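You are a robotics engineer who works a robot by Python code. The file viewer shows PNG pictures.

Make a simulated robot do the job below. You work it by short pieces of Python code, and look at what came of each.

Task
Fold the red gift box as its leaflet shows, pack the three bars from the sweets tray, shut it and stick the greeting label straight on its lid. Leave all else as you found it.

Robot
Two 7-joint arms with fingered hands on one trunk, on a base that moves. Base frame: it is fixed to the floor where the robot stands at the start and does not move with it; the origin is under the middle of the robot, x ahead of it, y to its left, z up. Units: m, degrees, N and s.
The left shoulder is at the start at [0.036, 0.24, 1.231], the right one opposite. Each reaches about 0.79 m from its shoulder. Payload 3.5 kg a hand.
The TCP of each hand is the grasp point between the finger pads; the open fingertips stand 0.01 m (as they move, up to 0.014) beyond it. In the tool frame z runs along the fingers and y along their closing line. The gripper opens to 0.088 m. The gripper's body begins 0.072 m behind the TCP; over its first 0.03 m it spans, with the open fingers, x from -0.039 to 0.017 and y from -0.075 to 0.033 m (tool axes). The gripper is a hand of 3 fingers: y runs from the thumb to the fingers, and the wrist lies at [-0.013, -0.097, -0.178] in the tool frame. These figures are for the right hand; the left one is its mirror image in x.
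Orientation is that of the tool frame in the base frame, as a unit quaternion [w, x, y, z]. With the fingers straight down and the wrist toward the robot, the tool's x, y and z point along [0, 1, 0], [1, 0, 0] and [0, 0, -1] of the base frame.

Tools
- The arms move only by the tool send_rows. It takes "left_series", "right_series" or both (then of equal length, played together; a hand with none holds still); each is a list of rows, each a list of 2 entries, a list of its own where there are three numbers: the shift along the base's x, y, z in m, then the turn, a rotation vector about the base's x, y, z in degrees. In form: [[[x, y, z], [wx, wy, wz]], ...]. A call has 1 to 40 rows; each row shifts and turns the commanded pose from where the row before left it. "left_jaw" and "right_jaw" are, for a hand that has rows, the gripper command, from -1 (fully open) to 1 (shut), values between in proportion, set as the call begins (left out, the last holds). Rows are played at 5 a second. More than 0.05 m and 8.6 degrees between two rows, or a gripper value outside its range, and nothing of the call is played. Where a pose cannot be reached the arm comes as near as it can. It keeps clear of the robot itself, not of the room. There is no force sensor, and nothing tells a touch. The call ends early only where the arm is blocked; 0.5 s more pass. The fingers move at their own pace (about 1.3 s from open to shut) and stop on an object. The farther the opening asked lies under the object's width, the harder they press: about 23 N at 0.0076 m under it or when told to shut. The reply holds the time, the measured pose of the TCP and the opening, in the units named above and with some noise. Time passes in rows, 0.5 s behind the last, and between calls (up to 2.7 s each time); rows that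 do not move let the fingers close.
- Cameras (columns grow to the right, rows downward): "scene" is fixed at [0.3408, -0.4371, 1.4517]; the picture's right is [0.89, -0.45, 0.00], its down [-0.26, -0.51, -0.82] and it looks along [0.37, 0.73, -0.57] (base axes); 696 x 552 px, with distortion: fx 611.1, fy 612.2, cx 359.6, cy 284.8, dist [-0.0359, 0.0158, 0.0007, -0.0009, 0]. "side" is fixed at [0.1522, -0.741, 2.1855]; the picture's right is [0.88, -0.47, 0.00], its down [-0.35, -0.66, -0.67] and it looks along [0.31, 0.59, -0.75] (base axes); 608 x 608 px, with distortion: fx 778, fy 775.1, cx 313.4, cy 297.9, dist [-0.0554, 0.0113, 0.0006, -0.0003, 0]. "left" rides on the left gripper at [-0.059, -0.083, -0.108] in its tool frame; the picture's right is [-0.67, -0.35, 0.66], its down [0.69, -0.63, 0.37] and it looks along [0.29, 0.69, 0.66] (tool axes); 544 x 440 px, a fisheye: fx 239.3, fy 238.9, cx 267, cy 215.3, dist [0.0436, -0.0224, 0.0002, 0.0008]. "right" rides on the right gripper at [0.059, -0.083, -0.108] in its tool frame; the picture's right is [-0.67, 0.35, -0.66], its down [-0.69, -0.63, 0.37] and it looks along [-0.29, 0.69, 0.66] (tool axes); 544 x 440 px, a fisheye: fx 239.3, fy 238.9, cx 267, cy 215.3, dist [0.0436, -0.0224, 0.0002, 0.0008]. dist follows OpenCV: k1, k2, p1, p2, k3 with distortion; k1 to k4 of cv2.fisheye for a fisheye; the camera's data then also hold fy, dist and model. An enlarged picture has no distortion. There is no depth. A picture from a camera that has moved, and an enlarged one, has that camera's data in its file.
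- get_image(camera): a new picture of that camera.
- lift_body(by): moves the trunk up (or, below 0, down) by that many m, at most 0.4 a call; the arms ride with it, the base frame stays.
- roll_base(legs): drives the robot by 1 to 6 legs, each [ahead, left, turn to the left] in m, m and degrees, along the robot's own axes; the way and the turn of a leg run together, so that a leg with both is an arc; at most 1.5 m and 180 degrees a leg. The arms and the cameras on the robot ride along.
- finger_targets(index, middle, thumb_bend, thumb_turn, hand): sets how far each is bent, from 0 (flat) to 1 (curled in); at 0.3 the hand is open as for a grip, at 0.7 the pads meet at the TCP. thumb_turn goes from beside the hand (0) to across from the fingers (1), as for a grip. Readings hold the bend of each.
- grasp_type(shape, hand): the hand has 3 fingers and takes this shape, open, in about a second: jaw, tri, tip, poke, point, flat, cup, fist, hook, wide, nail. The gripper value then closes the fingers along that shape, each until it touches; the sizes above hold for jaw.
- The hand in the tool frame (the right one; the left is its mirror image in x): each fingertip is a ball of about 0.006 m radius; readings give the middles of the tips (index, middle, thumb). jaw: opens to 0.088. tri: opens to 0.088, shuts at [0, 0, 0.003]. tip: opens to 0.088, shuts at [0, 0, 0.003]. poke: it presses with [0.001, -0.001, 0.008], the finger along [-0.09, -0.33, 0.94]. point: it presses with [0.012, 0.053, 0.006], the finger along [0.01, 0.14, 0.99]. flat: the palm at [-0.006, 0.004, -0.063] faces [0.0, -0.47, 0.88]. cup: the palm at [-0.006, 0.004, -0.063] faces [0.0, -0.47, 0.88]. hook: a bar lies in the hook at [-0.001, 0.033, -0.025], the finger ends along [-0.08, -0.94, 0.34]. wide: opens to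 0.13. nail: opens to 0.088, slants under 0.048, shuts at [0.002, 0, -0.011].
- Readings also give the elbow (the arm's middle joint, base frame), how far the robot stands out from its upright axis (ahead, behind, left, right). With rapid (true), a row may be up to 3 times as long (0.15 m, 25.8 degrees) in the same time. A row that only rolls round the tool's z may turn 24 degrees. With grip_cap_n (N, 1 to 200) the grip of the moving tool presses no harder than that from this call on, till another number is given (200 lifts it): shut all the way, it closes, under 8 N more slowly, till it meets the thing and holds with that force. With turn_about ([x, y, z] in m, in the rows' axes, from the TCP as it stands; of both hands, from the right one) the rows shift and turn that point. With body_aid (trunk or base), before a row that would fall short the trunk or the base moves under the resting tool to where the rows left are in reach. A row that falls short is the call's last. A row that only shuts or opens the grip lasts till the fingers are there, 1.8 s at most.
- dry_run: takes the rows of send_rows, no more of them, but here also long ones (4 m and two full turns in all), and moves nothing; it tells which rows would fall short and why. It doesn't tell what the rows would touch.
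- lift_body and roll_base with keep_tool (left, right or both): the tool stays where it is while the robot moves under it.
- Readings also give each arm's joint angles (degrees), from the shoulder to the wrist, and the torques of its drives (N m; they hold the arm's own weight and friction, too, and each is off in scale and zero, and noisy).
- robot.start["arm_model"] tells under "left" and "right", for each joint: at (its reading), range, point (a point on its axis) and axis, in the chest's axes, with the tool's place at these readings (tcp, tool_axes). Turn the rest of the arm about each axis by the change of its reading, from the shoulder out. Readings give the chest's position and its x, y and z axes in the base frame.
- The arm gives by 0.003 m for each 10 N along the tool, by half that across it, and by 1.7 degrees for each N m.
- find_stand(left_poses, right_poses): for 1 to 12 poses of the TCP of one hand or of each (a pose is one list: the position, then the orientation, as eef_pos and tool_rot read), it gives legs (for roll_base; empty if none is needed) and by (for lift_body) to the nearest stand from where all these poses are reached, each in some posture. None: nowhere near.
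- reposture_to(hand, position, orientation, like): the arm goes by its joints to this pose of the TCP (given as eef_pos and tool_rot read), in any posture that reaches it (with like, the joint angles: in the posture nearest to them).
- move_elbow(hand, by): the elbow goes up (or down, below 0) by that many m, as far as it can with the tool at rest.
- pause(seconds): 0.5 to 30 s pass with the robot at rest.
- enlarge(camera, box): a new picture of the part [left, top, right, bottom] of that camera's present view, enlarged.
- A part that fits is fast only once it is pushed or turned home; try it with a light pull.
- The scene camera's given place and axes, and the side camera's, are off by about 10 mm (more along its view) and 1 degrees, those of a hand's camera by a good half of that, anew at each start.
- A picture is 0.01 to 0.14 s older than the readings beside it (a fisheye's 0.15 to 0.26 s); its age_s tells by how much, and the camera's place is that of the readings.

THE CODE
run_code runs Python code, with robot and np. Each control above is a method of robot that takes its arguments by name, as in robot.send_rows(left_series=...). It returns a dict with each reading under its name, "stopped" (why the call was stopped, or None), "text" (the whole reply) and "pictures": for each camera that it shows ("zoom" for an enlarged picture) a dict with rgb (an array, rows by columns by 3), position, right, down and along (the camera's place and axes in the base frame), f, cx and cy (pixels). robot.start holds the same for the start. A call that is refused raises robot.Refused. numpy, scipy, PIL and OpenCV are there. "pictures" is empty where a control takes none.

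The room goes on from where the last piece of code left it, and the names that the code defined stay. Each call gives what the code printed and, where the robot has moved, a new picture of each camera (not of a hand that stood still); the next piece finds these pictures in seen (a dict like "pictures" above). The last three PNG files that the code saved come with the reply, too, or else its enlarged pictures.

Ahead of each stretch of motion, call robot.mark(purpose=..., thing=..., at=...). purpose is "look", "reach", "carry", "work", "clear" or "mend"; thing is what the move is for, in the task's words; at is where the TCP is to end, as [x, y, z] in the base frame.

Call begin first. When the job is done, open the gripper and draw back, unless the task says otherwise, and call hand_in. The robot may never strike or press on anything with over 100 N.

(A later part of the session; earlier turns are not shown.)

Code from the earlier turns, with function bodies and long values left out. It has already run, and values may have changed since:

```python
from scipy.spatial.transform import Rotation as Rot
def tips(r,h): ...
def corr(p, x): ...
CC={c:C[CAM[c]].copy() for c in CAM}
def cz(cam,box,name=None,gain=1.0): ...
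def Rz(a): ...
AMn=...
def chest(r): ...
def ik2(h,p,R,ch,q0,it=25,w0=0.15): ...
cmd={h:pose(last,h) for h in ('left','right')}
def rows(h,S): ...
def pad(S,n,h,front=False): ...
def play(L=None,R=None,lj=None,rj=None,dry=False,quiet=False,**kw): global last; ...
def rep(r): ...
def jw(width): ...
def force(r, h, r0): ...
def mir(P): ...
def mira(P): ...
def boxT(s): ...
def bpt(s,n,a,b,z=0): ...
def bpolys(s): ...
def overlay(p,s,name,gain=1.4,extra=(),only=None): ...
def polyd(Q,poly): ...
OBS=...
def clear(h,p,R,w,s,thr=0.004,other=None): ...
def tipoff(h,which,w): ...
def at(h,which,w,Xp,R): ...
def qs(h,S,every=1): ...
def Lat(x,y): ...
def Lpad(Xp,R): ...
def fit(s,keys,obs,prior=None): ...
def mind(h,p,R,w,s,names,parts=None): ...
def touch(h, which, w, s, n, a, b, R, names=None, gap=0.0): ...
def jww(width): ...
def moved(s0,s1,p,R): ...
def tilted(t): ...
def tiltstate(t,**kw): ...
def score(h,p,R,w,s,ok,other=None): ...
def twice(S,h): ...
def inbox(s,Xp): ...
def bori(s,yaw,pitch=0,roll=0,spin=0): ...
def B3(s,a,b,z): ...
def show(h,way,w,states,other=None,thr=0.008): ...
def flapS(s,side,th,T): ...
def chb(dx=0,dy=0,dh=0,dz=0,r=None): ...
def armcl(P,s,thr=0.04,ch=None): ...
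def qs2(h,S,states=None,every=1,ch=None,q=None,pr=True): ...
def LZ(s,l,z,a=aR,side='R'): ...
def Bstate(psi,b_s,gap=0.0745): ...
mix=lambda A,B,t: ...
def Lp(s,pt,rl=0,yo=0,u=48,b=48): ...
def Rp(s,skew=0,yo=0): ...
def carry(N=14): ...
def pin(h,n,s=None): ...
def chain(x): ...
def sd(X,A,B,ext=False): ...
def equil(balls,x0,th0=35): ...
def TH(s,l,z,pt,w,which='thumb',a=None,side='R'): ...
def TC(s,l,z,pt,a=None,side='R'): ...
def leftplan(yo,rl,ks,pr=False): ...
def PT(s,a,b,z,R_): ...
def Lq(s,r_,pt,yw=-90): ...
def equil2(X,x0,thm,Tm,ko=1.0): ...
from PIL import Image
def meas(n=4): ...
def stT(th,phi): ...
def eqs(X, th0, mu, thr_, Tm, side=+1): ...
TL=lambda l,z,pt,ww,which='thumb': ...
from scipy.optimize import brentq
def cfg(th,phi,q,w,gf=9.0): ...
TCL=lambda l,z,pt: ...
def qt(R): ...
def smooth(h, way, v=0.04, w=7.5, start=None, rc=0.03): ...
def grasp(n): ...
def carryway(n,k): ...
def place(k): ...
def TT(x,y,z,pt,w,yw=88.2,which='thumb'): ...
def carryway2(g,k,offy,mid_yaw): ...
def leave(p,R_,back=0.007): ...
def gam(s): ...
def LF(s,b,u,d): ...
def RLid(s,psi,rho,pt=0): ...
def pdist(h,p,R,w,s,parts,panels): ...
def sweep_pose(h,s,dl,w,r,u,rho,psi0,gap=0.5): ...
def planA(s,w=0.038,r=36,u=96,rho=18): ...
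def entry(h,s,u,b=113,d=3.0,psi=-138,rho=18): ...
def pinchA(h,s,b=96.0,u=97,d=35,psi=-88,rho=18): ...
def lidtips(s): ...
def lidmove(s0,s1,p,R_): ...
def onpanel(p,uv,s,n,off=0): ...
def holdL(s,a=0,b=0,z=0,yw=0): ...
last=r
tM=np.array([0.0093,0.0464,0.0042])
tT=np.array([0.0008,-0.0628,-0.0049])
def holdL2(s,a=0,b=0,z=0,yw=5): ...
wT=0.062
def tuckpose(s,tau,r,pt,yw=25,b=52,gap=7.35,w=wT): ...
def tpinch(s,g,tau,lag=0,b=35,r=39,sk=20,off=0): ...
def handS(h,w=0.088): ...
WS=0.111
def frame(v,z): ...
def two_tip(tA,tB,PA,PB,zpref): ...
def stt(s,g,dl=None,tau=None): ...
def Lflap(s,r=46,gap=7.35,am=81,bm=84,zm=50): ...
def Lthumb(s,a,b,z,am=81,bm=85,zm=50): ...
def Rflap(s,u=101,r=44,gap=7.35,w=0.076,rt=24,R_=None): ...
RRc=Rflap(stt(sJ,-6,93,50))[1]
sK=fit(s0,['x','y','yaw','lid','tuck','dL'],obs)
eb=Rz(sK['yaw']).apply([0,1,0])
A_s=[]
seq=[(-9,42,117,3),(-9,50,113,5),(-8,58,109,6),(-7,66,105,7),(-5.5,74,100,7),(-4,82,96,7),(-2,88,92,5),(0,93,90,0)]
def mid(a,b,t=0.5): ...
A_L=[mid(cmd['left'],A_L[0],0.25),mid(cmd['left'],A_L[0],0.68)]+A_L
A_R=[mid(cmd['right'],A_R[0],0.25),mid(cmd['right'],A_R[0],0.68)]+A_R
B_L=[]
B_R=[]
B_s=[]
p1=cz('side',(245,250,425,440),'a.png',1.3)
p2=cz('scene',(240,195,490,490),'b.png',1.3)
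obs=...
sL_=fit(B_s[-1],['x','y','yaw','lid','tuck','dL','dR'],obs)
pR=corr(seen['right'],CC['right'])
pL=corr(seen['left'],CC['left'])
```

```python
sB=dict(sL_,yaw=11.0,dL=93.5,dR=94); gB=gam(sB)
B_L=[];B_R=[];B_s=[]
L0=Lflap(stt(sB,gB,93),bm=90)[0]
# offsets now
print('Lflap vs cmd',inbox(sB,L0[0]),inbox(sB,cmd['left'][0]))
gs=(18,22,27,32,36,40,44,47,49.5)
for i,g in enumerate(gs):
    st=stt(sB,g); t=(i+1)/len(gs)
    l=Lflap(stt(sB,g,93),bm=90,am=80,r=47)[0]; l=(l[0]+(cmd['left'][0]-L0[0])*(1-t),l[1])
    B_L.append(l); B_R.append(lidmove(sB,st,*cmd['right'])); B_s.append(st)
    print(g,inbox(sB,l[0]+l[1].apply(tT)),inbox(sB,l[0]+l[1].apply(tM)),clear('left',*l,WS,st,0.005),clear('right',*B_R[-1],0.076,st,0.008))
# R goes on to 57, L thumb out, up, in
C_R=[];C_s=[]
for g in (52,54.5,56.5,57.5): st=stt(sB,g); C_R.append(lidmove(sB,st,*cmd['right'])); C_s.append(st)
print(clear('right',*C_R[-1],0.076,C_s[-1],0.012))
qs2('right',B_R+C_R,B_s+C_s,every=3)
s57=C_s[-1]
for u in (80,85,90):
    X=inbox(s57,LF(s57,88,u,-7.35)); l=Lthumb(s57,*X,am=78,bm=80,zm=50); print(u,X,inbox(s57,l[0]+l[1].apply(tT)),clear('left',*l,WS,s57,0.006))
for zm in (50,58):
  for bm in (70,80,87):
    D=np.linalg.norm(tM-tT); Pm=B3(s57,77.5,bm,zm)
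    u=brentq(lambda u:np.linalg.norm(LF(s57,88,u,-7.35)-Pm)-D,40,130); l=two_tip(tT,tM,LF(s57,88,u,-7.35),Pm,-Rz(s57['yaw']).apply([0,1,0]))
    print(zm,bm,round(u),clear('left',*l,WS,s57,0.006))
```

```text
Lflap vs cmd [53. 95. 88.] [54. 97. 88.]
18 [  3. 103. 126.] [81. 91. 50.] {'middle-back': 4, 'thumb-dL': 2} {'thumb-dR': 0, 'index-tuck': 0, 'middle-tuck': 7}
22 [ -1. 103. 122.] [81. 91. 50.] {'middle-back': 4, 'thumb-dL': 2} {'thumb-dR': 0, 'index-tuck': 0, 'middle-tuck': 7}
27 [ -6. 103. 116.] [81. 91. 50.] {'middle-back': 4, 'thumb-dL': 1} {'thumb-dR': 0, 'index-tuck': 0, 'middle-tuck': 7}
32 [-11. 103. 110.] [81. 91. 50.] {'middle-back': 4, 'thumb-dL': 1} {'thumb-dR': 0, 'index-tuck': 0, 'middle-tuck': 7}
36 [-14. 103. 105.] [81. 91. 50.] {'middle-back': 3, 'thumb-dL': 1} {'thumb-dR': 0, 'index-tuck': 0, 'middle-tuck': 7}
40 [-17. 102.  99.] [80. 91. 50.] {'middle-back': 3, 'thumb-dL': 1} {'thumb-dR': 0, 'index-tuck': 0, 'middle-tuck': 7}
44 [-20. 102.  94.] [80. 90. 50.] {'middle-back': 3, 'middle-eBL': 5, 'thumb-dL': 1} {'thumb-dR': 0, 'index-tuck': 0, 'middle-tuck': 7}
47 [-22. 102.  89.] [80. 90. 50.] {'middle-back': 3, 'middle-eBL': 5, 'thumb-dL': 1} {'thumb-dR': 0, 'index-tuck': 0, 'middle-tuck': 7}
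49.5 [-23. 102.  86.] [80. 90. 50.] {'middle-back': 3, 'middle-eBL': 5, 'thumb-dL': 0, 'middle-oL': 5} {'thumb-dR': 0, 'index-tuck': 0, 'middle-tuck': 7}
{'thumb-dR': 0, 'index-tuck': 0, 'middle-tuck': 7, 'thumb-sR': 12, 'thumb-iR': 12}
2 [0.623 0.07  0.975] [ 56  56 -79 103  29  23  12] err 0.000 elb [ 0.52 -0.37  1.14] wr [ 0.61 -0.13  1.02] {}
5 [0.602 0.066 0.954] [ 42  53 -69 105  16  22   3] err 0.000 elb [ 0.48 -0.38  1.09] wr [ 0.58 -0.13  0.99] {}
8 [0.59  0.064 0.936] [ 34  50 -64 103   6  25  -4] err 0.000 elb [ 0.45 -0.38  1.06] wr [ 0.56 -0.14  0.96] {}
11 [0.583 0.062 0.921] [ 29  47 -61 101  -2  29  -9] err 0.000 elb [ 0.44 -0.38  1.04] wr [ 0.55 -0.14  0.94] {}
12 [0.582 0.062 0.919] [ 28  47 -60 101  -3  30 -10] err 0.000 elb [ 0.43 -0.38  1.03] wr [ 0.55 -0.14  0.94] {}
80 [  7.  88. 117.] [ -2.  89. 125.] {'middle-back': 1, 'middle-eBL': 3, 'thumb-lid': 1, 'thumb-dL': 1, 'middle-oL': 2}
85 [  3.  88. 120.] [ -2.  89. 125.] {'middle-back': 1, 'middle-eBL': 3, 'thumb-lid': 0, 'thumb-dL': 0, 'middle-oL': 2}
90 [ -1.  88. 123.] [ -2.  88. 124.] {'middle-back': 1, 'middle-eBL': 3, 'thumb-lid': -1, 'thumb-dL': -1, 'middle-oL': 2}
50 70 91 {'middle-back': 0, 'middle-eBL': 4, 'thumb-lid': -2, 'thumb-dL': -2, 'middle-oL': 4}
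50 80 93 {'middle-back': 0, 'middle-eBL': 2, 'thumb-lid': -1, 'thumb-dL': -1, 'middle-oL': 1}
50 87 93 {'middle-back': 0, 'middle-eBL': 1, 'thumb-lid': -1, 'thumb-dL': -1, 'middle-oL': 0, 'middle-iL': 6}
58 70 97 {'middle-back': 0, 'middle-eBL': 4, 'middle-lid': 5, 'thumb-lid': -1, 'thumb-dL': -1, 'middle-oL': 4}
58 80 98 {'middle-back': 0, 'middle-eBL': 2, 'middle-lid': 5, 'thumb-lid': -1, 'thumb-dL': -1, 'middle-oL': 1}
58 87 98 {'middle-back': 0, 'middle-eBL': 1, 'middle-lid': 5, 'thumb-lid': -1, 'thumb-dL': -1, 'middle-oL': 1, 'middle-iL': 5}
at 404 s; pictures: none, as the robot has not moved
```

```python
print(OBS); Cc,rr,nn=handS('right',0.076); print(np.unique(nn))
lab=np.array([(0.6189,-0.0246),(0.7321,-0.0305),(0.7286,-0.1059),(0.6151,-0.1004)])
def labd(h,p,R,w):
    Cc,rr,nn=handS(h,w); W=R.apply(Cc)+p; lo=np.array([0.615,-0.106,0.874]); hi=np.array([0.733,-0.024,0.878])
    d=np.linalg.norm(W-np.clip(W,lo,hi),axis=1)-rr; i=d.argmin(); return str(nn[i]),round(d[i]*1000)
for (p,R),st in zip((B_R+C_R)[::2],(B_s+C_s)[::2]):
    print(round(gam(st)),np.round(p+R.apply([0.059,-0.083,-0.108]),3),labd('right',p,R,0.076),clear('right',p,R,0.076,None,0.03))
```

```text
{'table': ([0.521, -0.5, 0.77], [1.1, 0.6, 0.8007]), 'disp': ([0.644, -0.124, 0.8], [0.762, -0.004, 0.875]), 'label': ([0.614, -0.107, 0.874], [0.733, -0.023, 0.878]), 'shelf': ([0.883, 0.066, 0.8], [1.1, 0.6, 0.93]), 'sill': ([-1, 0.565, 0.895], [0.589, 0.8, 0.93]), 'wall': ([0.555, 0.615, 0], [2, 0.8, 2]), 'wall2': ([-1, 0.61, 0], [2, 0.8, 0.9]), 'window': ([-1, 0.68, 0], [2, 0.8, 2]), 'tray': ([0.64, -0.37, 0.8], [0.93, -0.18, 0.805])}
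['cam' 'index' 'middle' 'palm' 'thumb' 'wrist']
18 [ 0.571 -0.057  0.999] ('thumb', 96) {}
27 [ 0.553 -0.061  0.973] ('thumb', 85) {}
36 [ 0.54  -0.063  0.944] ('wrist', 73) {}
44 [ 0.531 -0.065  0.917] ('wrist', 57) {}
50 [ 0.528 -0.066  0.898] ('wrist', 48) {}
54 [ 0.526 -0.066  0.88 ] ('wrist', 39) {}
58 [ 0.526 -0.066  0.87 ] ('wrist', 35) {}
at 404 s; pictures: none, as the robot has not moved
```

```python
wayL=[Lthumb(s57,-22,111,90,am=80,bm=90,zm=50),Lthumb(s57,-10,114,120,am=80,bm=89,zm=51),Lthumb(s57,0,108,137,am=79.5,bm=87,zm=52),Lthumb(s57,0,88,135,am=79,bm=82,zm=52)]
D=np.linalg.norm(tM-tT); Pm=B3(s57,78,80,52)
u=brentq(lambda u:np.linalg.norm(LF(s57,86,u,-8.5)-Pm)-D,40,130); lEnd=two_tip(tT,tM,LF(s57,86,u,-8.5),Pm,-Rz(s57['yaw']).apply([0,1,0])); print(u)
C_L=smooth('left',wayL+[lEnd],v=0.014,w=6.5,start=B_L[-1],rc=0.01)
for i,l in enumerate(C_L):
    st=C_s[min(i,3)]; print(i,inbox(sB,l[0]+l[1].apply(tT)),inbox(sB,l[0]+l[1].apply(tM)),clear('left',*l,WS,st,0.005,other=(*C_R[min(i,3)],0.076)))
d=play(L=B_L+C_L,R=B_R+C_R,dry=True)
```

```text
93.42251589132484
0 [-22. 107.  88.] [80. 90. 50.] {'middle-back': 3}
1 [-17. 111.  97.] [80. 90. 50.] {'middle-back': 3}
2 [-11. 112. 106.] [80. 89. 50.] {'middle-back': 3}
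3 [ -5. 112. 116.] [80. 88. 50.] {'middle-back': 3}
4 [  1. 109. 126.] [80. 88. 51.] {'middle-back': 3}
5 [  5. 100. 131.] [79. 85. 52.] {'middle-back': 2, 'middle-eBL': 4, 'middle-oL': 4}
6 [  1.  87. 130.] [79. 82. 52.] {'middle-back': 1, 'middle-eBL': 2, 'middle-oL': 2}
7 [ -4.  86. 125.] [78. 80. 52.] {'middle-back': 1, 'middle-eBL': 2, 'thumb-lid': -1, 'thumb-dL': -1, 'middle-oL': 1}
17 rows; every row is in reach
left fingertips at the last pose, as now bent (base frame): [[0.707, 0.257, 0.855], [0.682, 0.239, 0.855], [0.599, 0.228, 0.923]]
right fingertips at the last pose, as now bent (base frame): [[0.56, 0.093, 0.941], [0.57, 0.091, 0.951], [0.604, 0.038, 0.888]]
at 404 s; pictures: scene, side
```

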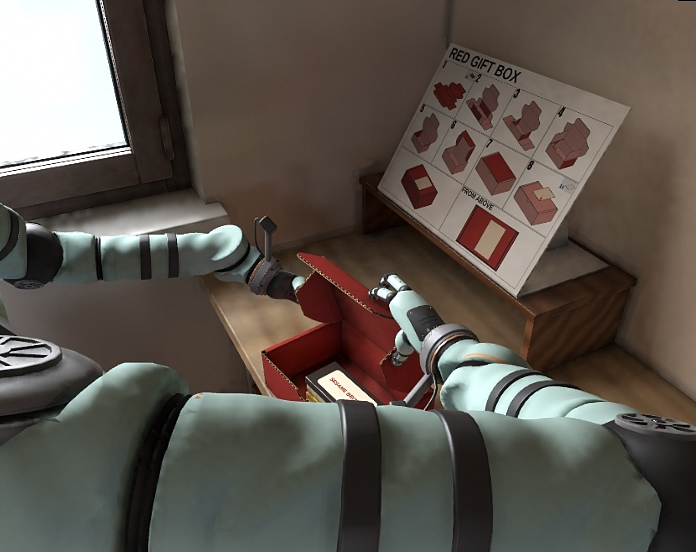

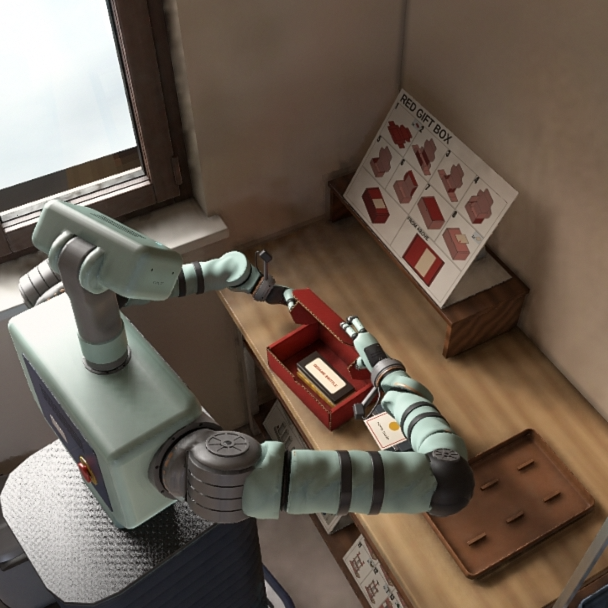

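```python
robot.mark(purpose='work',thing='red gift box: dust flaps and lid',at=B_R[-1][0].tolist())
r=play(L=B_L,R=B_R)
p1=cz('side',(245,250,425,440),'a.png',1.3); p2=cz('scene',(240,195,490,490),'b.png',1.3)
overlay(p1,B_s[-1],'c.png',1.3,only=['lid','tuck','dL','dR','front'])
print(lidtips(B_s[-1]))
```

```text
left p [0.6393 0.2471 0.8738] err mm [0.2 2.2 1.1] deg [-0.3 -0.2 -0.1] w 0.116 elb [0.2364, 0.3717, 0.966] q [ 17  22 -12  69 129 -57  20]
right p [0.5898 0.0626 0.9344] err mm [ 0.1 -1.2 -1.1] deg [ 0.  -0.  -0.3] w 0.0775 elb [0.4806, -0.383, 1.0925] q [ 43  53 -77 104  32  30 -28]
[[[-32, 105, -20], [-19, 94, 6], [77, 103, 51]], [[158, -41, 16], [154, -44, 3], [99, -103, 41]]]
at 406 s; pictures: scene, right, left, side, a.png, b.png, c.png
```

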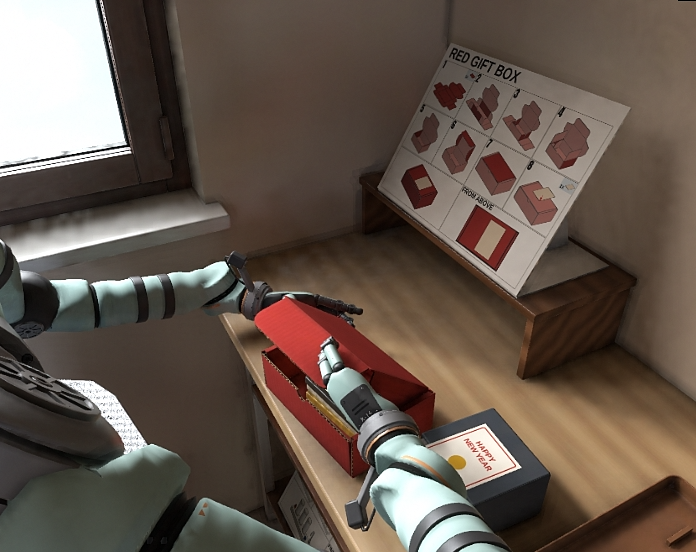

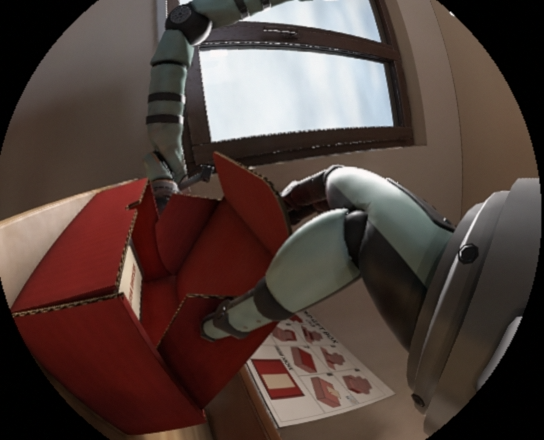

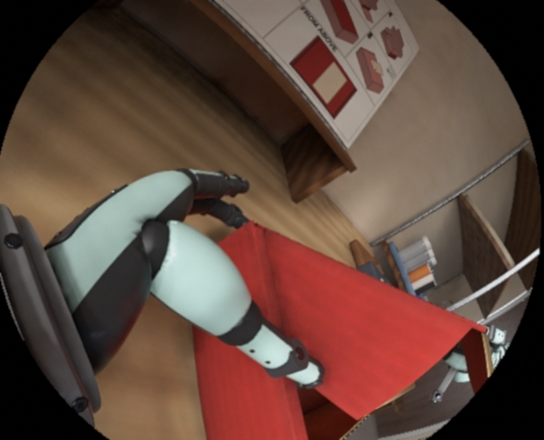

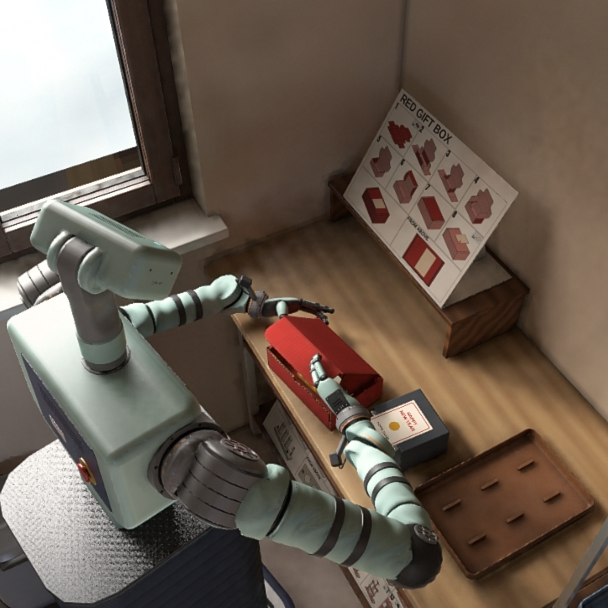

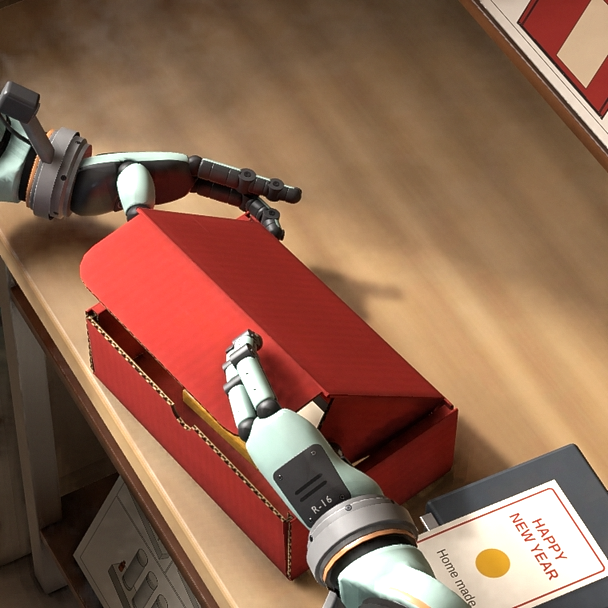

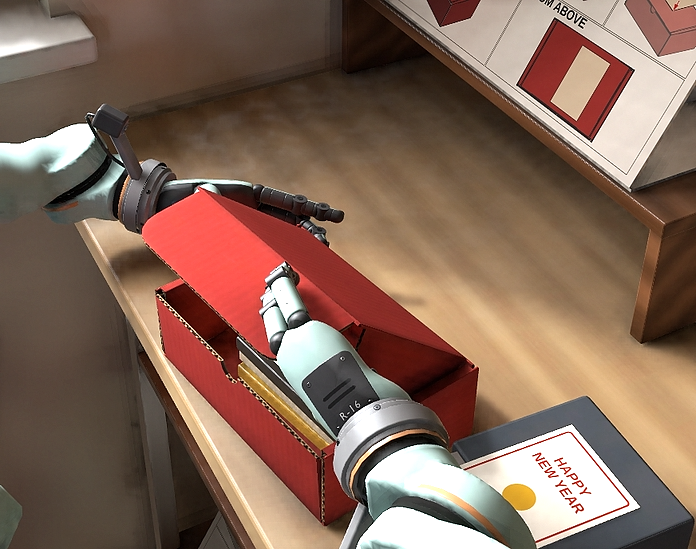

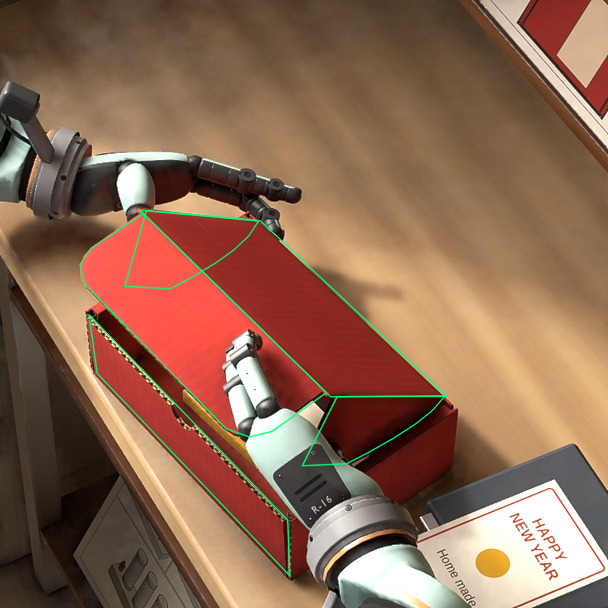

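```python
robot.mark(purpose='work',thing='red gift box: lid',at=C_R[-1][0].tolist())
r=play(L=C_L,R=C_R)
p1=cz('side',(245,250,425,440),'a.png',1.3); p2=cz('scene',(240,195,490,490),'b.png',1.3)
overlay(p1,s57,'c.png',1.3,only=['lid','tuck','dL','dR','front'])
print(lidtips(s57),[inbox(s57,t) for t in tips(last,'left')])
```

```text
left p [0.6517 0.235  0.8905] err mm [1.2 0.7 0.8] deg [-0.2  0.1  0.4] w 0.1161 elb [0.2511, 0.4265, 1.002] q [ 23  36 -30  81 115 -42  60]
right p [0.5819 0.0612 0.9183] err mm [ 0.  -1.1 -0.4] deg [-0.2  0.4  0.1] w 0.0746 elb [0.4666, -0.3776, 1.0778] q [ 39  51 -76 101  26  34 -35]
[[[-40, 95, -7], [-16, 82, 8], [91, 85, -6]], [[159, -41, 15], [154, -44, 3], [101, -104, 43]]] [array([108.,  95.,  53.]), array([80., 82., 53.]), array([ -3.,  85., 122.])]
at 408 s; pictures: scene, right, left, side, a.png, b.png, c.png
```

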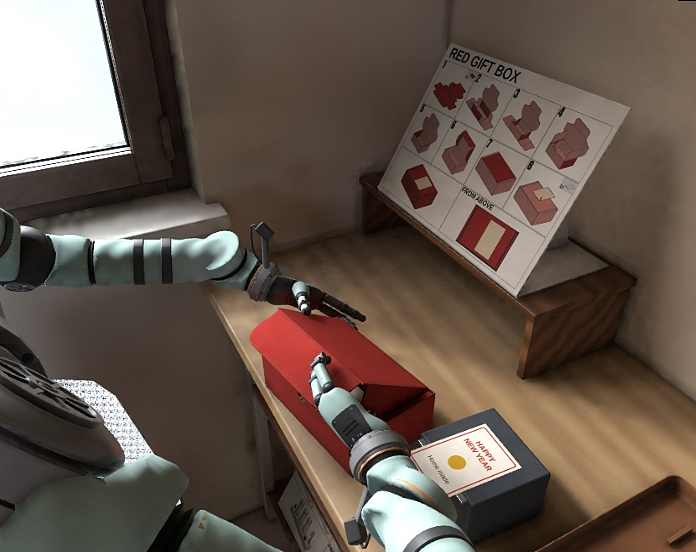

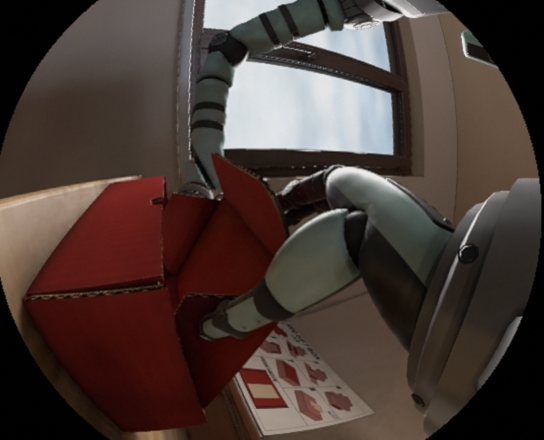

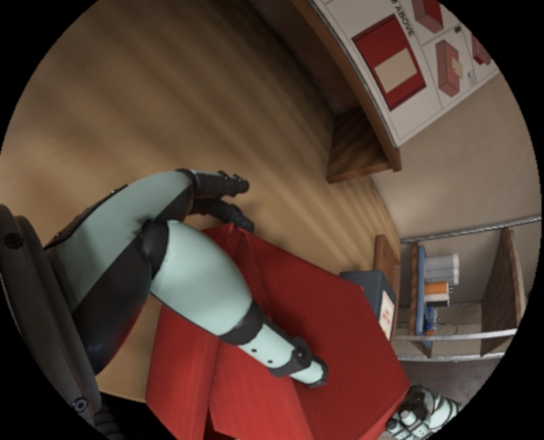

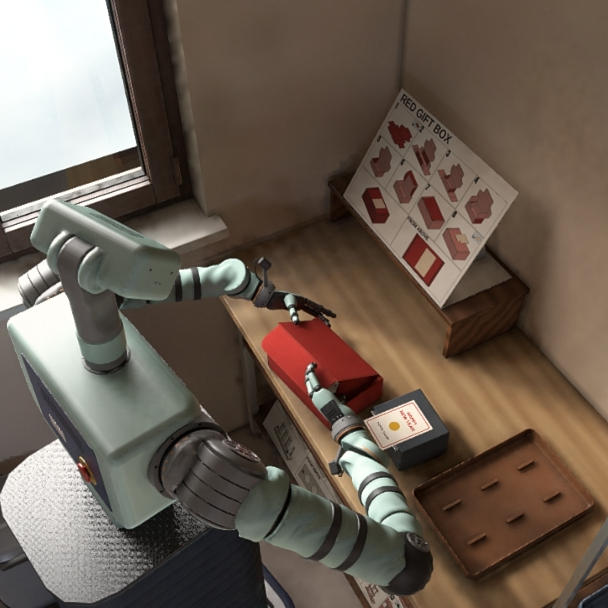

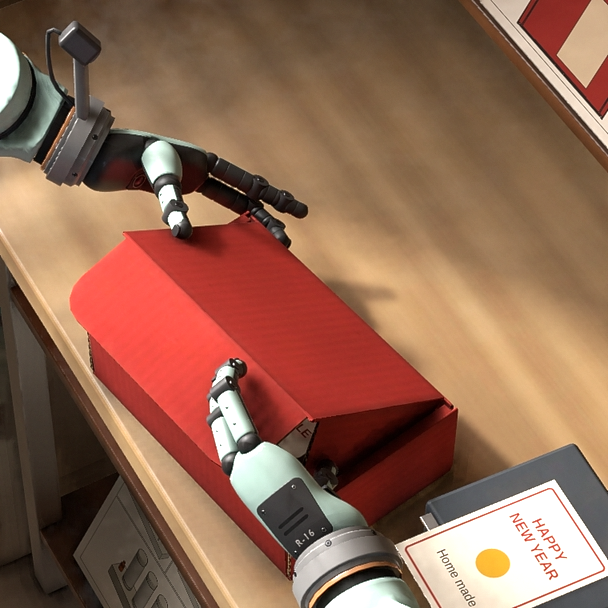

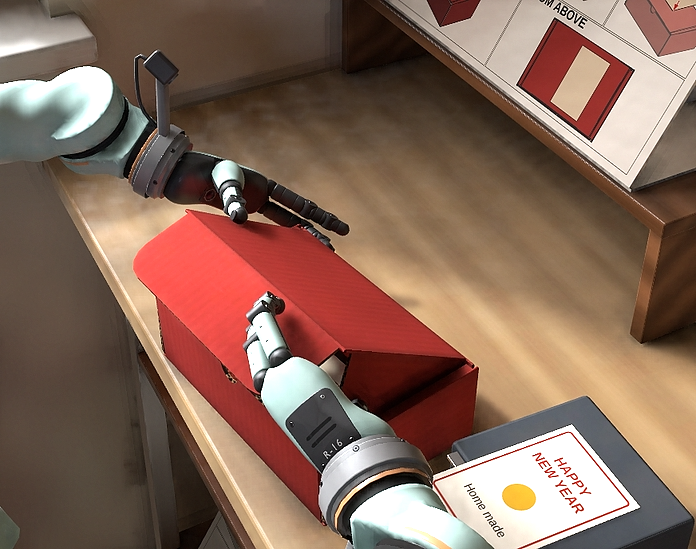

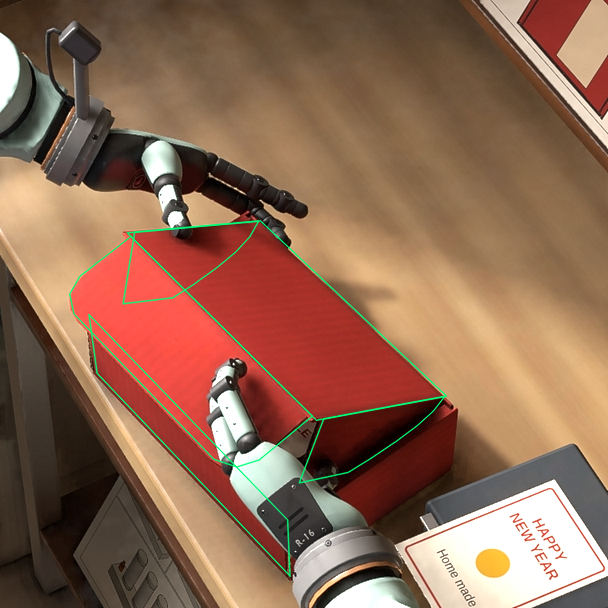

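```python
obs=[(p1,'lid',(270,97),(126,233)),(p1,'lid',(270,-97),(316,421)),(p1,'lid',(137,-97),(444,398)),(p1,'floor',(-69,-107),(291,577)),(p1,'floor',(-69,107),(93,373)),(p1,'floor',(69,-107),(452,467)),
(p1,'tuck',(313,93),(77,281)),(p2,'lid',(270,97),(188,211)),(p2,'lid',(270,-97),(352,351)),(p2,'lid',(137,-97),(466,358)),(p2,'floor',(-69,107),(165,359))]
sM=fit(s57,['x','y','yaw','lid','tuck'],obs); print(gam(sM))
pR=corr(seen['right'],CC['right']); pL=corr(seen['left'],CC['left'])
overlay(pR,s57,'a.png',1.8,only=['lid','tuck','dL','dR','front','oR']); overlay(pL,s57,'b.png',1.5,only=['lid','tuck','dL','front','back','oL'])
for n in 'ab': 
    im=Image.open(n+'.png'); im.resize((im.width*2,im.height*2),Image.LANCZOS).save(n+'.png')
print(wT)
for w in (0.062,0.076):
  for tau,r_ in ((45,52),(60,50),(75,47),(90,44),(105,42)):
    for pt in (10,15,20):
        P=tuckpose(s57,tau,r_,pt,yw=5,b=45,w=w); st=dict(s57,tuck=tau)
        print(w,tau,pt,clear('right',*P,w,st,0.012,other=(*cmd['left'],WS)))
```

```text
{'x': 0.6189, 'y': 0.1431, 'yaw': 11.5, 'lid': 58.4, 'tuck': 48.7} res [-1  1  1 -1  1 -2  0  2  1  2 -4  0  2 -1  0  0 -3  0  1  0 -1 -3]
57.03694709115058
0.062
0.062 45 10 {'index-lid': 11, 'middle-lid': 12, 'thumb-tuck': 0, 'HANDS index-thumb': 30}
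0.062 45 15 {'thumb-tuck': 0, 'HANDS index-thumb': 34}
0.062 45 20 {'thumb-tuck': 0, 'HANDS index-thumb': 39}
0.062 60 10 {'index-lid': 3, 'middle-lid': 4, 'thumb-tuck': 0, 'HANDS index-thumb': 22}
0.062 60 15 {'index-lid': 8, 'middle-lid': 8, 'thumb-tuck': 0, 'HANDS index-thumb': 25}
0.062 60 20 {'index-lid': 12, 'thumb-tuck': 0, 'HANDS index-thumb': 29}
0.062 75 10 {'index-lid': -1, 'middle-lid': 0, 'thumb-tuck': 0, 'HANDS index-thumb': 18}
0.062 75 15 {'index-lid': 4, 'middle-lid': 4, 'thumb-tuck': 0, 'HANDS index-thumb': 19}
0.062 75 20 {'index-lid': 8, 'middle-lid': 8, 'thumb-tuck': 0, 'HANDS index-thumb': 22}
0.062 90 10 {'index-lid': -1, 'middle-lid': -1, 'thumb-tuck': 0, 'HANDS index-thumb': 17}
0.062 90 15 {'index-lid': 3, 'middle-lid': 4, 'thumb-tuck': 0, 'HANDS index-thumb': 18}
0.062 90 20 {'index-lid': 7, 'middle-lid': 8, 'thumb-tuck': 0, 'HANDS index-thumb': 19}
0.062 105 10 {'index-lid': 0, 'middle-lid': 1, 'thumb-tuck': 0, 'HANDS index-thumb': 19}
0.062 105 15 {'index-lid': 5, 'middle-lid': 5, 'thumb-tuck': 0, 'HANDS index-thumb': 19}
0.062 105 20 {'index-lid': 9, 'middle-lid': 9, 'thumb-tuck': 0, 'HANDS index-thumb': 20}
0.076 45 10 {'thumb-tuck': 0, 'HANDS index-thumb': 26}
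0.076 45 15 {'thumb-tuck': 0, 'HANDS index-thumb': 32}
0.076 45 20 {'thumb-tuck': 0, 'HANDS index-thumb': 38}
0.076 60 10 {'thumb-tuck': 0, 'HANDS index-thumb': 19}
0.076 60 15 {'thumb-tuck': 0, 'HANDS index-thumb': 23}
0.076 60 20 {'thumb-tuck': 0, 'HANDS index-thumb': 28}
0.076 75 10 {'index-lid': 8, 'middle-lid': 9, 'thumb-tuck': 0, 'HANDS index-thumb': 18}
0.076 75 15 {'thumb-tuck': 0, 'HANDS index-thumb': 19}
0.076 75 20 {'thumb-tuck': 0, 'HANDS index-thumb': 22}
0.076 90 10 {'index-lid': 8, 'middle-lid': 9, 'thumb-tuck': 0, 'HANDS index-thumb': 19}
0.076 90 15 {'thumb-tuck': 0, 'HANDS index-thumb': 21}
0.076 90 20 {'thumb-tuck': 0, 'HANDS index-thumb': 22}
0.076 105 10 {'index-lid': 9, 'middle-lid': 10, 'thumb-lid': 7, 'thumb-tuck': 0, 'HANDS index-thumb': 23}
0.076 105 15 {'thumb-lid': 10, 'thumb-tuck': 0, 'HANDS index-thumb': 24}
0.076 105 20 {'thumb-tuck': 0, 'HANDS index-thumb': 25}
at 408 s; pictures: a.png, b.png
```

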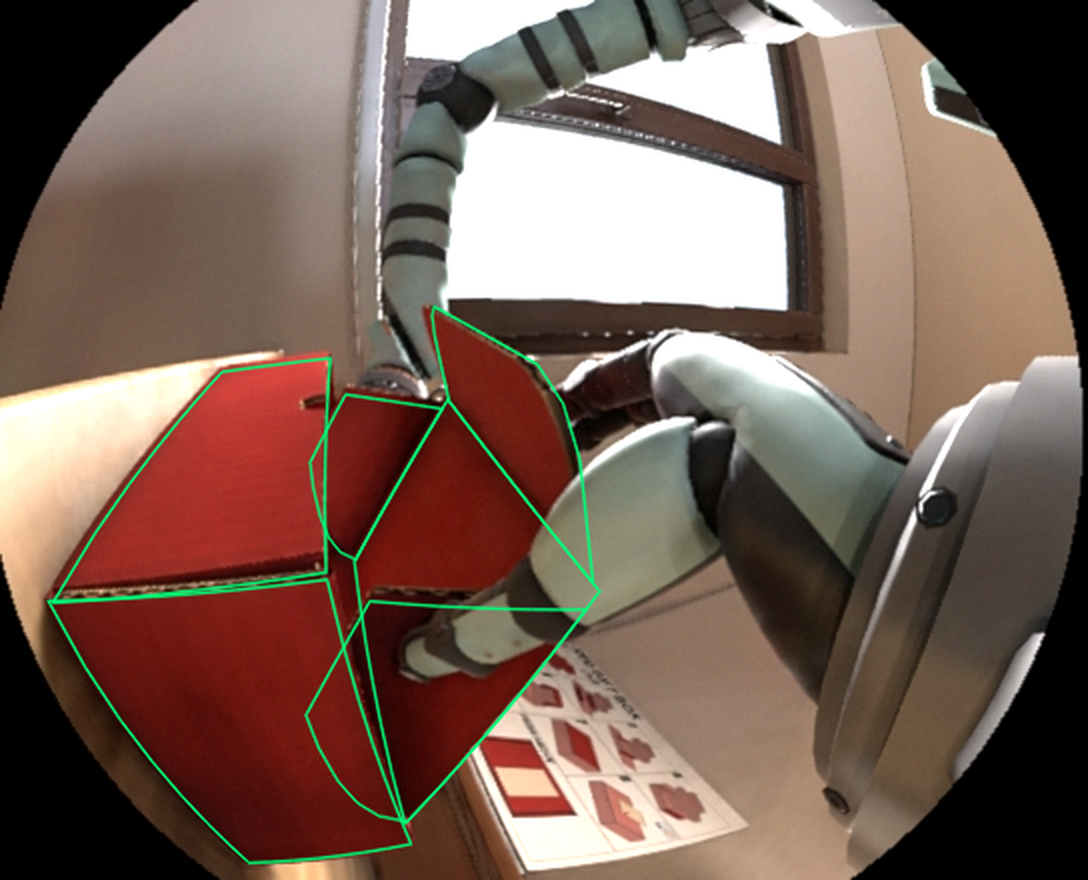

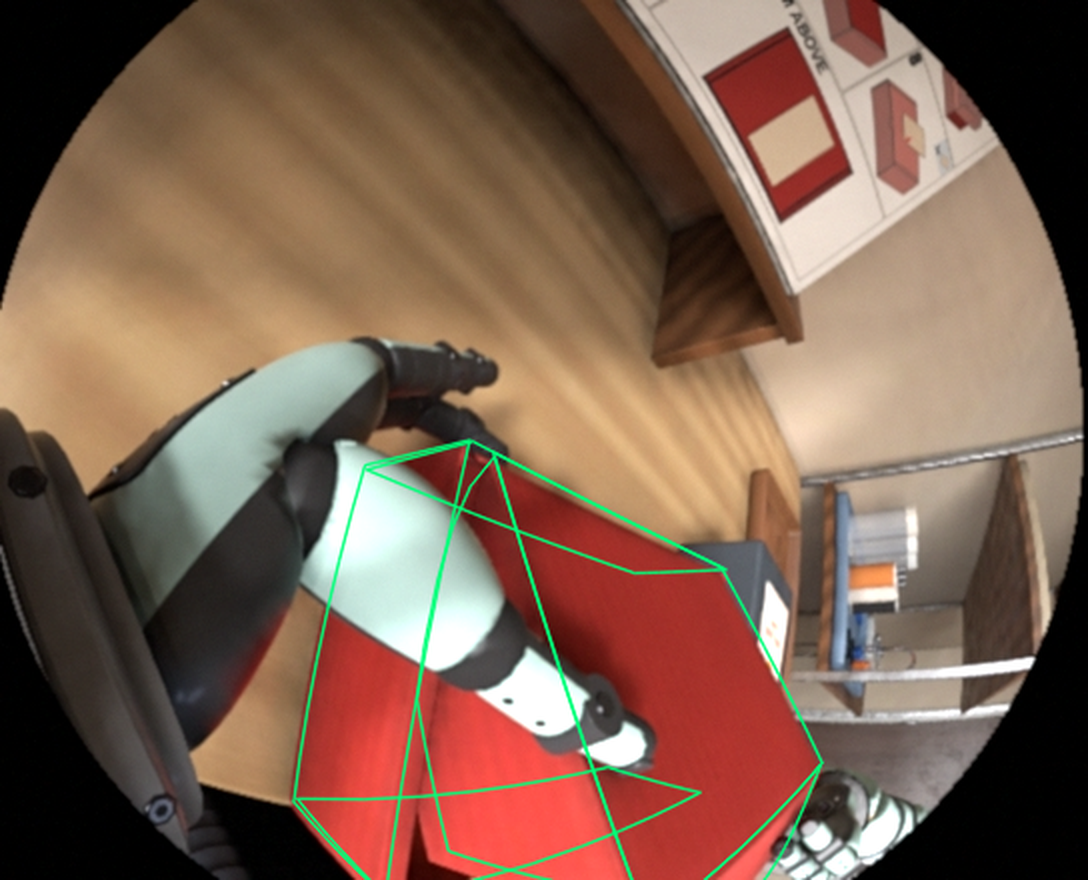

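```python
sM=dict(s57,x=0.6198,y=0.1437,yaw=11.2,tuck=46); gM=gam(sM)
eb=Rz(sM['yaw']).apply([0,1,0]); ea=Rz(sM['yaw']).apply([1,0,0]); ez=np.array([0,0,1.])
wq=0.076
p0,R0=cmd['right']
pre=tuckpose(sM,45,53,12,yw=8,b=42,gap=20,w=wq)
def thumbat(a,b,z,R_): return at('right','thumb',wq,B3(sM,a,b,z),R_)
print(inbox(sM,p0+R0.apply(tipoff('right','thumb',wq))))
way=[thumbat(5,-116,103,R0),thumbat(-12,-124,150,mix(R0,pre[1],0.25)),thumbat(-55,-70,178,mix(R0,pre[1],0.62)),thumbat(-92,20,170,mix(R0,pre[1],0.95)),pre]
T1=smooth('right',way,v=0.032,w=7.5,rc=0.03)
for i,P in enumerate(T1): print(i,inbox(sM,P[0]+P[1].apply(tipoff('right','thumb',wq))),clear('right',*P,wq,sM,0.012,other=(*cmd['left'],WS)))
T2=[];T2s=[]
for tau,r_ in ((45,53),(53,52),(62,50.5),(71,49),(80,47),(88,45.5),(95,44),(101,43),(104,42.5)):
    T2.append(tuckpose(sM,tau,r_,12,yw=8,b=42,w=wq)); T2s.append(dict(sM,tuck=tau))
q=qs2('right',T1+T2,None,every=3)
play(R=T1+T2,dry=True)
```

```text
[ -36. -101.   87.]
0 [ -22. -106.   93.] {'index-lid': 8, 'middle-lid': 9, 'thumb-dR': 4, 'index-tuck': 2, 'middle-tuck': 9}
1 [   0. -115.  108.] {'thumb-lid': 11, 'thumb-dR': 11}
2 [  -1. -119.  119.] {}
3 [  -6. -121.  132.] {}
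4 [ -13. -118.  145.] {}
5 [ -21. -113.  153.] {}
6 [ -29. -105.  159.] {}
7 [-38. -93. 165.] {}
8 [-48. -79. 170.] {}
9 [-56. -65. 174.] {}
10 [-65. -48. 175.] {}
11 [-74. -29. 174.] {}
12 [-82.  -8. 172.] {}
13 [-88.   8. 171.] {}
14 [-95.  31. 159.] {}
15 [-98.  42. 147.] {'HANDS index-thumb': 38}
2 [0.625 0.054 0.952] [ 37  52 -65 103  24  24 -20] err 0.000 elb [ 0.46 -0.39  1.07] wr [ 0.58 -0.14  0.97] {}
5 [0.621 0.06  0.987] [ 18  38 -38 119  33 -20  -7] err 0.000 elb [ 0.39 -0.36  1.  ] wr [ 0.53 -0.11  1.04] {}
8 [0.605 0.086 1.001] [ 16  18 -35 127  19 -59  23] err 0.000 elb [ 0.36 -0.28  0.95] wr [ 0.48 -0.05  1.08] {}
11 [0.584 0.125 0.997] [ 20   2 -41 122  11 -91  48] err 0.000 elb [ 0.36 -0.18  0.95] wr [0.45 0.03 1.12] {}
14 [0.56  0.171 0.974] [  22  -14  -43  108    6 -109   67] err 0.000 elb [ 0.34 -0.1   0.96] wr [0.44 0.11 1.12] {}
17 [0.561 0.181 0.942] [  24  -11  -46  102    6 -107   74] err 0.000 elb [ 0.35 -0.11  0.96] wr [0.44 0.13 1.1 ] {}
20 [0.575 0.184 0.924] [  27   -8  -46   99    8 -103   77] err 0.000 elb [ 0.37 -0.12  0.97] wr [0.45 0.13 1.08] {}
23 [0.589 0.186 0.916] [  30   -7  -46   95    9 -101   78] err 0.000 elb [ 0.38 -0.12  0.97] wr [0.47 0.13 1.07] {}
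24 [0.591 0.187 0.916] [  31   -6  -47   95   10 -100   79] err 0.000 elb [ 0.39 -0.13  0.97] wr [0.47 0.13 1.07] {}
25 rows; every row is in reach
right fingertips at the last pose, as now bent (base frame): [[0.63, 0.206, 0.921], [0.636, 0.193, 0.92], [0.55, 0.173, 0.904]]
at 408 s; pictures: scene, side
```

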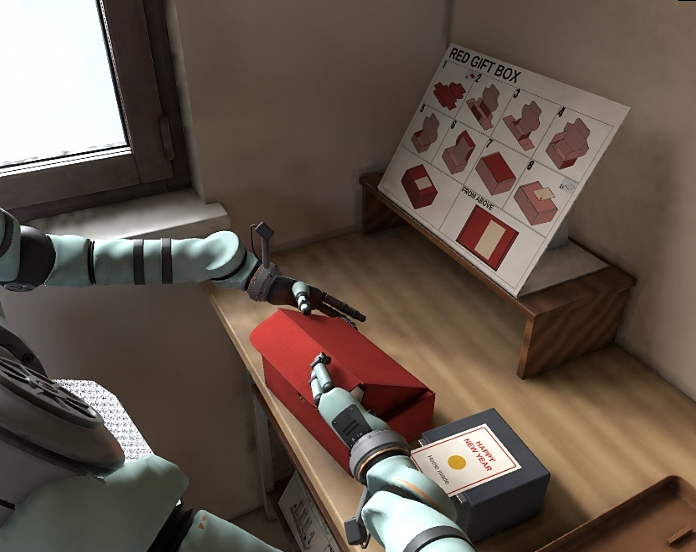

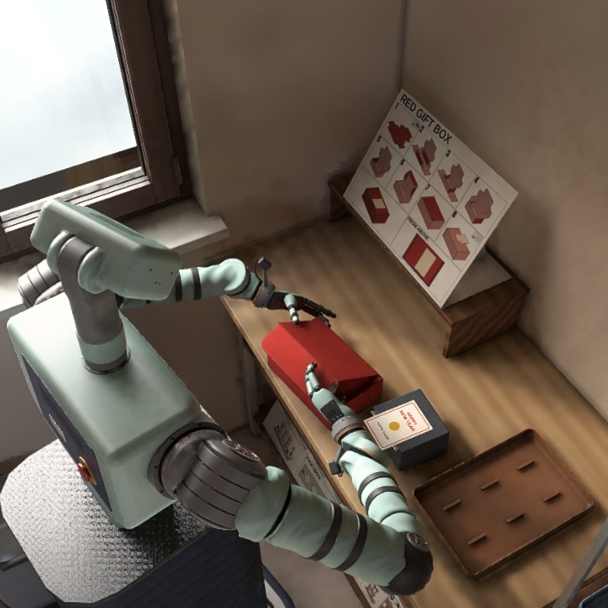

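```python
print(np.round(np.degrees(AMn['right']['rng'])))
def tk(s,tau,r,R_,b=42,gap=7.35,w=0.076): return at('right','thumb',w,bpt(dict(s,tuck=tau),'tuck',270+r,b,-gap),R_)
for yw,pt,rl in ((8,12,0),(15,15,0),(15,15,10),(20,18,10),(25,20,0),(10,20,15)):
    R_=bori(sM,yw,pt,rl); out=[]
    for tau,r_ in ((45,53),(104,42.5)):
        P=tk(sM,tau,r_,R_); q,ep,er,Pj=ik2('right',*P,chest(last),np.radians([22,-14,-43,108,6,-100,67]),it=40)
        print((yw,pt,rl),tau,np.round(np.degrees(q)).astype(int),np.round(Pj[3],2),clear('right',*P,wq,dict(sM,tuck=tau),0.010,other=(*cmd['left'],WS)))
```

```text
[[ -66.  170.]
 [ -23.  147.]
 [-147.  147.]
 [   2.  144.]
 [-164.  164.]
 [-164.  164.]
 [-172.  172.]]
(8, 12, 0) 45 [  26  -11  -46  103    8 -109   76] [ 0.36 -0.11  0.96] {'thumb-tuck': 0, 'HANDS index-thumb': 28}
(8, 12, 0) 104 [  30   -7  -46   95    9 -100   77] [ 0.38 -0.12  0.97] {'thumb-lid': 9, 'thumb-tuck': 0, 'HANDS index-thumb': 21}
(15, 15, 0) 45 [  27   -6  -49  106   11 -104   73] [ 0.37 -0.13  0.96] {'thumb-tuck': 0, 'HANDS index-thumb': 27}
(15, 15, 0) 104 [ 31  -3 -48  98  10 -93  73] [ 0.39 -0.14  0.97] {'thumb-tuck': 0, 'HANDS index-thumb': 13}
(15, 15, 10) 45 [ 27  -1 -48 110  16 -97  78] [ 0.38 -0.16  0.96] {'thumb-tuck': 0, 'HANDS index-thumb': 29}
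(15, 15, 10) 104 [ 30   2 -48 101  15 -86  77] [ 0.4  -0.17  0.97] {'thumb-lid': 9, 'thumb-tuck': 0, 'HANDS index-thumb': 18}
(20, 18, 10) 45 [ 28   3 -50 111  17 -92  75] [ 0.39 -0.17  0.96] {'thumb-tuck': 0, 'HANDS index-thumb': 31}
(20, 18, 10) 104 [ 30   5 -49 102  14 -81  74] [ 0.41 -0.18  0.97] {'thumb-tuck': 0, 'HANDS index-thumb': 13}
(25, 20, 0) 45 [ 29   1 -52 110  13 -93  68] [ 0.39 -0.17  0.96] {'thumb-tuck': 0, 'HANDS index-thumb': 33}
(25, 20, 0) 104 [ 32   4 -52 101  11 -82  67] [ 0.41 -0.17  0.97] {'thumb-tuck': 0, 'HANDS index-thumb': 4}
(10, 20, 15) 45 [ 22  -1 -49 112   5 -92  82] [ 0.36 -0.17  0.95] {'thumb-tuck': 0, 'HANDS index-thumb': 41}
(10, 20, 15) 104 [ 25   1 -48 103   4 -82  82] [ 0.38 -0.17  0.95] {'thumb-tuck': 0, 'HANDS index-thumb': 29}
at 408 s; pictures: none, as the robot has not moved
```

```python
RT=bori(sM,10,18,14)
pre=tk(sM,45,53,RT,gap=19)
way=[thumbat(-38,-116,100,R0),thumbat(-48,-124,148,mix(R0,RT,0.28)),thumbat(-72,-70,174,mix(R0,RT,0.66)),thumbat(-94,18,168,mix(R0,RT,0.97)),pre]
T1=smooth('right',way,v=0.032,w=7.0,rc=0.03)
for i,P in enumerate(T1): print(i,inbox(sM,P[0]+P[1].apply(tipoff('right','thumb',wq))),clear('right',*P,wq,sM,0.012,other=(*cmd['left'],WS)))
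T2=[];T2s=[]
for tau,r_ in ((45,53),(53,52),(62,50.5),(71,49),(80,47),(88,45.5),(95,44),(101,43),(104,42.5)):
    T2.append(tk(sM,tau,r_,RT)); T2s.append(dict(sM,tuck=tau))
q=qs2('right',T1+T2,None,every=2)
d=play(R=T1+T2,dry=True); print([k for k in d])
```

```text
0 [ -37. -112.   98.] {'thumb-dR': 10, 'index-tuck': 11}
1 [ -39. -118.  111.] {}
2 [ -42. -121.  122.] {}
3 [ -45. -121.  134.] {}
4 [ -49. -117.  144.] {}
5 [ -53. -112.  151.] {}
6 [ -58. -104.  156.] {}
7 [-63. -93. 162.] {}
8 [-68. -80. 166.] {}
9 [-73. -67. 170.] {}
10 [-78. -50. 171.] {}
11 [-83. -31. 171.] {}
12 [-88. -11. 169.] {}
13 [-92.   6. 168.] {}
14 [-96.  30. 157.] {}
15 [-97.  42. 147.] {'HANDS index-thumb': 47}
1 [0.585 0.046 0.944] [ 34  54 -67 108  25  27 -27] err 0.000 elb [ 0.45 -0.4   1.07] wr [ 0.55 -0.15  0.96] {}
3 [0.59  0.044 0.969] [ 22  50 -51 117  36   6 -21] err 0.000 elb [ 0.41 -0.41  1.04] wr [ 0.52 -0.15  1.  ] {}
5 [0.591 0.052 0.987] [ 11  37 -35 123  36 -19  -9] err 0.000 elb [ 0.36 -0.37  0.98] wr [ 0.5  -0.12  1.03] {}
7 [0.589 0.067 0.997] [  8  24 -32 128  27 -41  11] err 0.000 elb [ 0.33 -0.32  0.95] wr [ 0.48 -0.09  1.06] {}
9 [0.584 0.088 1.001] [ 10  14 -34 129  18 -60  31] err 0.000 elb [ 0.33 -0.27  0.94] wr [ 0.46 -0.05  1.08] {}
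11 [0.576 0.116 0.997] [ 14   5 -38 126  12 -78  49] err 0.000 elb [ 0.33 -0.21  0.94] wr [ 0.45 -0.01  1.1 ] {}
13 [0.566 0.145 0.989] [ 16  -4 -41 120   9 -93  64] err 0.000 elb [ 0.33 -0.16  0.94] wr [0.44 0.04 1.11] {}
15 [0.556 0.177 0.965] [ 19  -7 -45 112   5 -94  74] err 0.000 elb [ 0.34 -0.14  0.95] wr [0.44 0.08 1.1 ] {}
17 [0.56  0.178 0.946] [ 21  -3 -47 110   6 -91  78] err 0.000 elb [ 0.35 -0.16  0.95] wr [0.44 0.08 1.08] {}
19 [0.569 0.18  0.933] [ 23  -1 -48 107   6 -88  81] err 0.000 elb [ 0.36 -0.17  0.95] wr [0.45 0.08 1.06] {}
21 [0.579 0.182 0.924] [ 25   1 -48 105   7 -86  82] err 0.000 elb [ 0.38 -0.17  0.96] wr [0.46 0.09 1.06] {}
23 [0.588 0.184 0.92 ] [ 27   2 -48 103   7 -85  83] err 0.000 elb [ 0.38 -0.17  0.96] wr [0.47 0.09 1.05] {}
24 [0.591 0.184 0.919] [ 27   2 -48 102   8 -84  83] err 0.000 elb [ 0.39 -0.17  0.96] wr [0.47 0.09 1.05] {}
25 rows; every row is in reach
right fingertips at the last pose, as now bent (base frame): [[0.629, 0.202, 0.93], [0.635, 0.19, 0.926], [0.55, 0.173, 0.904]]
['stopped', 'text', 'every row is in reach', 'right fingertips at the last pose, as now bent (base frame)', 'pictures']
at 408 s; pictures: scene, side
```

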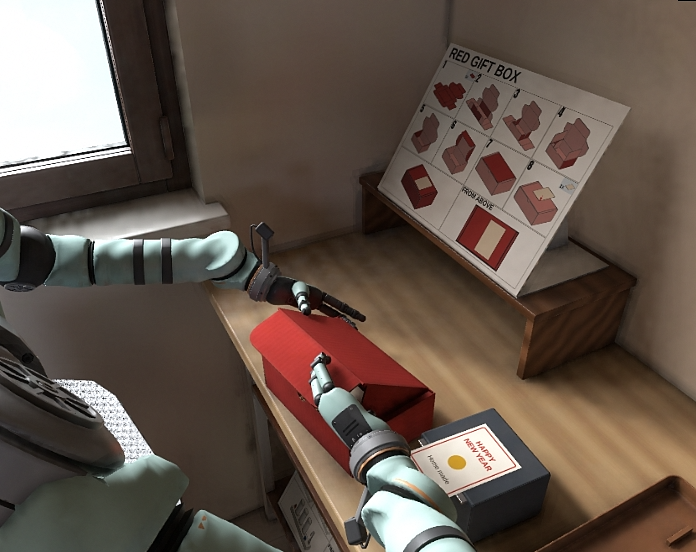

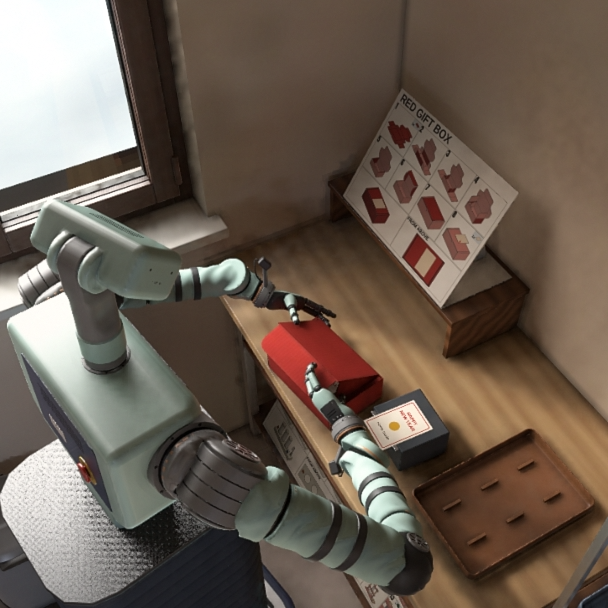

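```python
robot.mark(purpose='reach',thing='red gift box: tuck flap',at=T1[-1][0].tolist())
r=play(R=T1)
p1=cz('side',(245,250,425,440),'a.png',1.3); p2=cz('scene',(240,195,490,490),'b.png',1.3)
overlay(p1,sM,'a.png',1.3,only=['lid','tuck','front']); overlay(p2,sM,'b.png',1.3,only=['lid','tuck','front'])
pR=corr(seen['right'],CC['right']) if False else corr(r['pictures']['right'],CC['right'])
overlay(pR,sM,'c.png',1.5,only=['lid','tuck','front'])
print(lidtips(sM),[inbox(sM,t) for t in tips(last,'right')])
```

```text
left p [0.6508 0.2372 0.8904] err mm [0.3 2.9 0.7] deg [-0.3  0.1  0.4] w 0.1161 elb [0.2511, 0.4265, 1.002] q [ 23  36 -30  81 115 -42  60]
right p [0.5559 0.1778 0.9636] err mm [ 0.1  0.7 -0.9] deg [-0.2 -0.1  0.2] w 0.077 elb [0.4541, -0.1887, 0.9964] q [  40   11  -60  114   24 -105  107]
Traceback (most recent call last):
  File "code257", line 5, in <module>
    pR=corr(seen['right'],CC['right']) if False else corr(r['pictures']['right'],CC['right'])
                                                          ~~~~~~~~~~~~~^^^^^^^^^
KeyError: 'right'
at 413 s; pictures: scene, right, side, a.png, b.png
```

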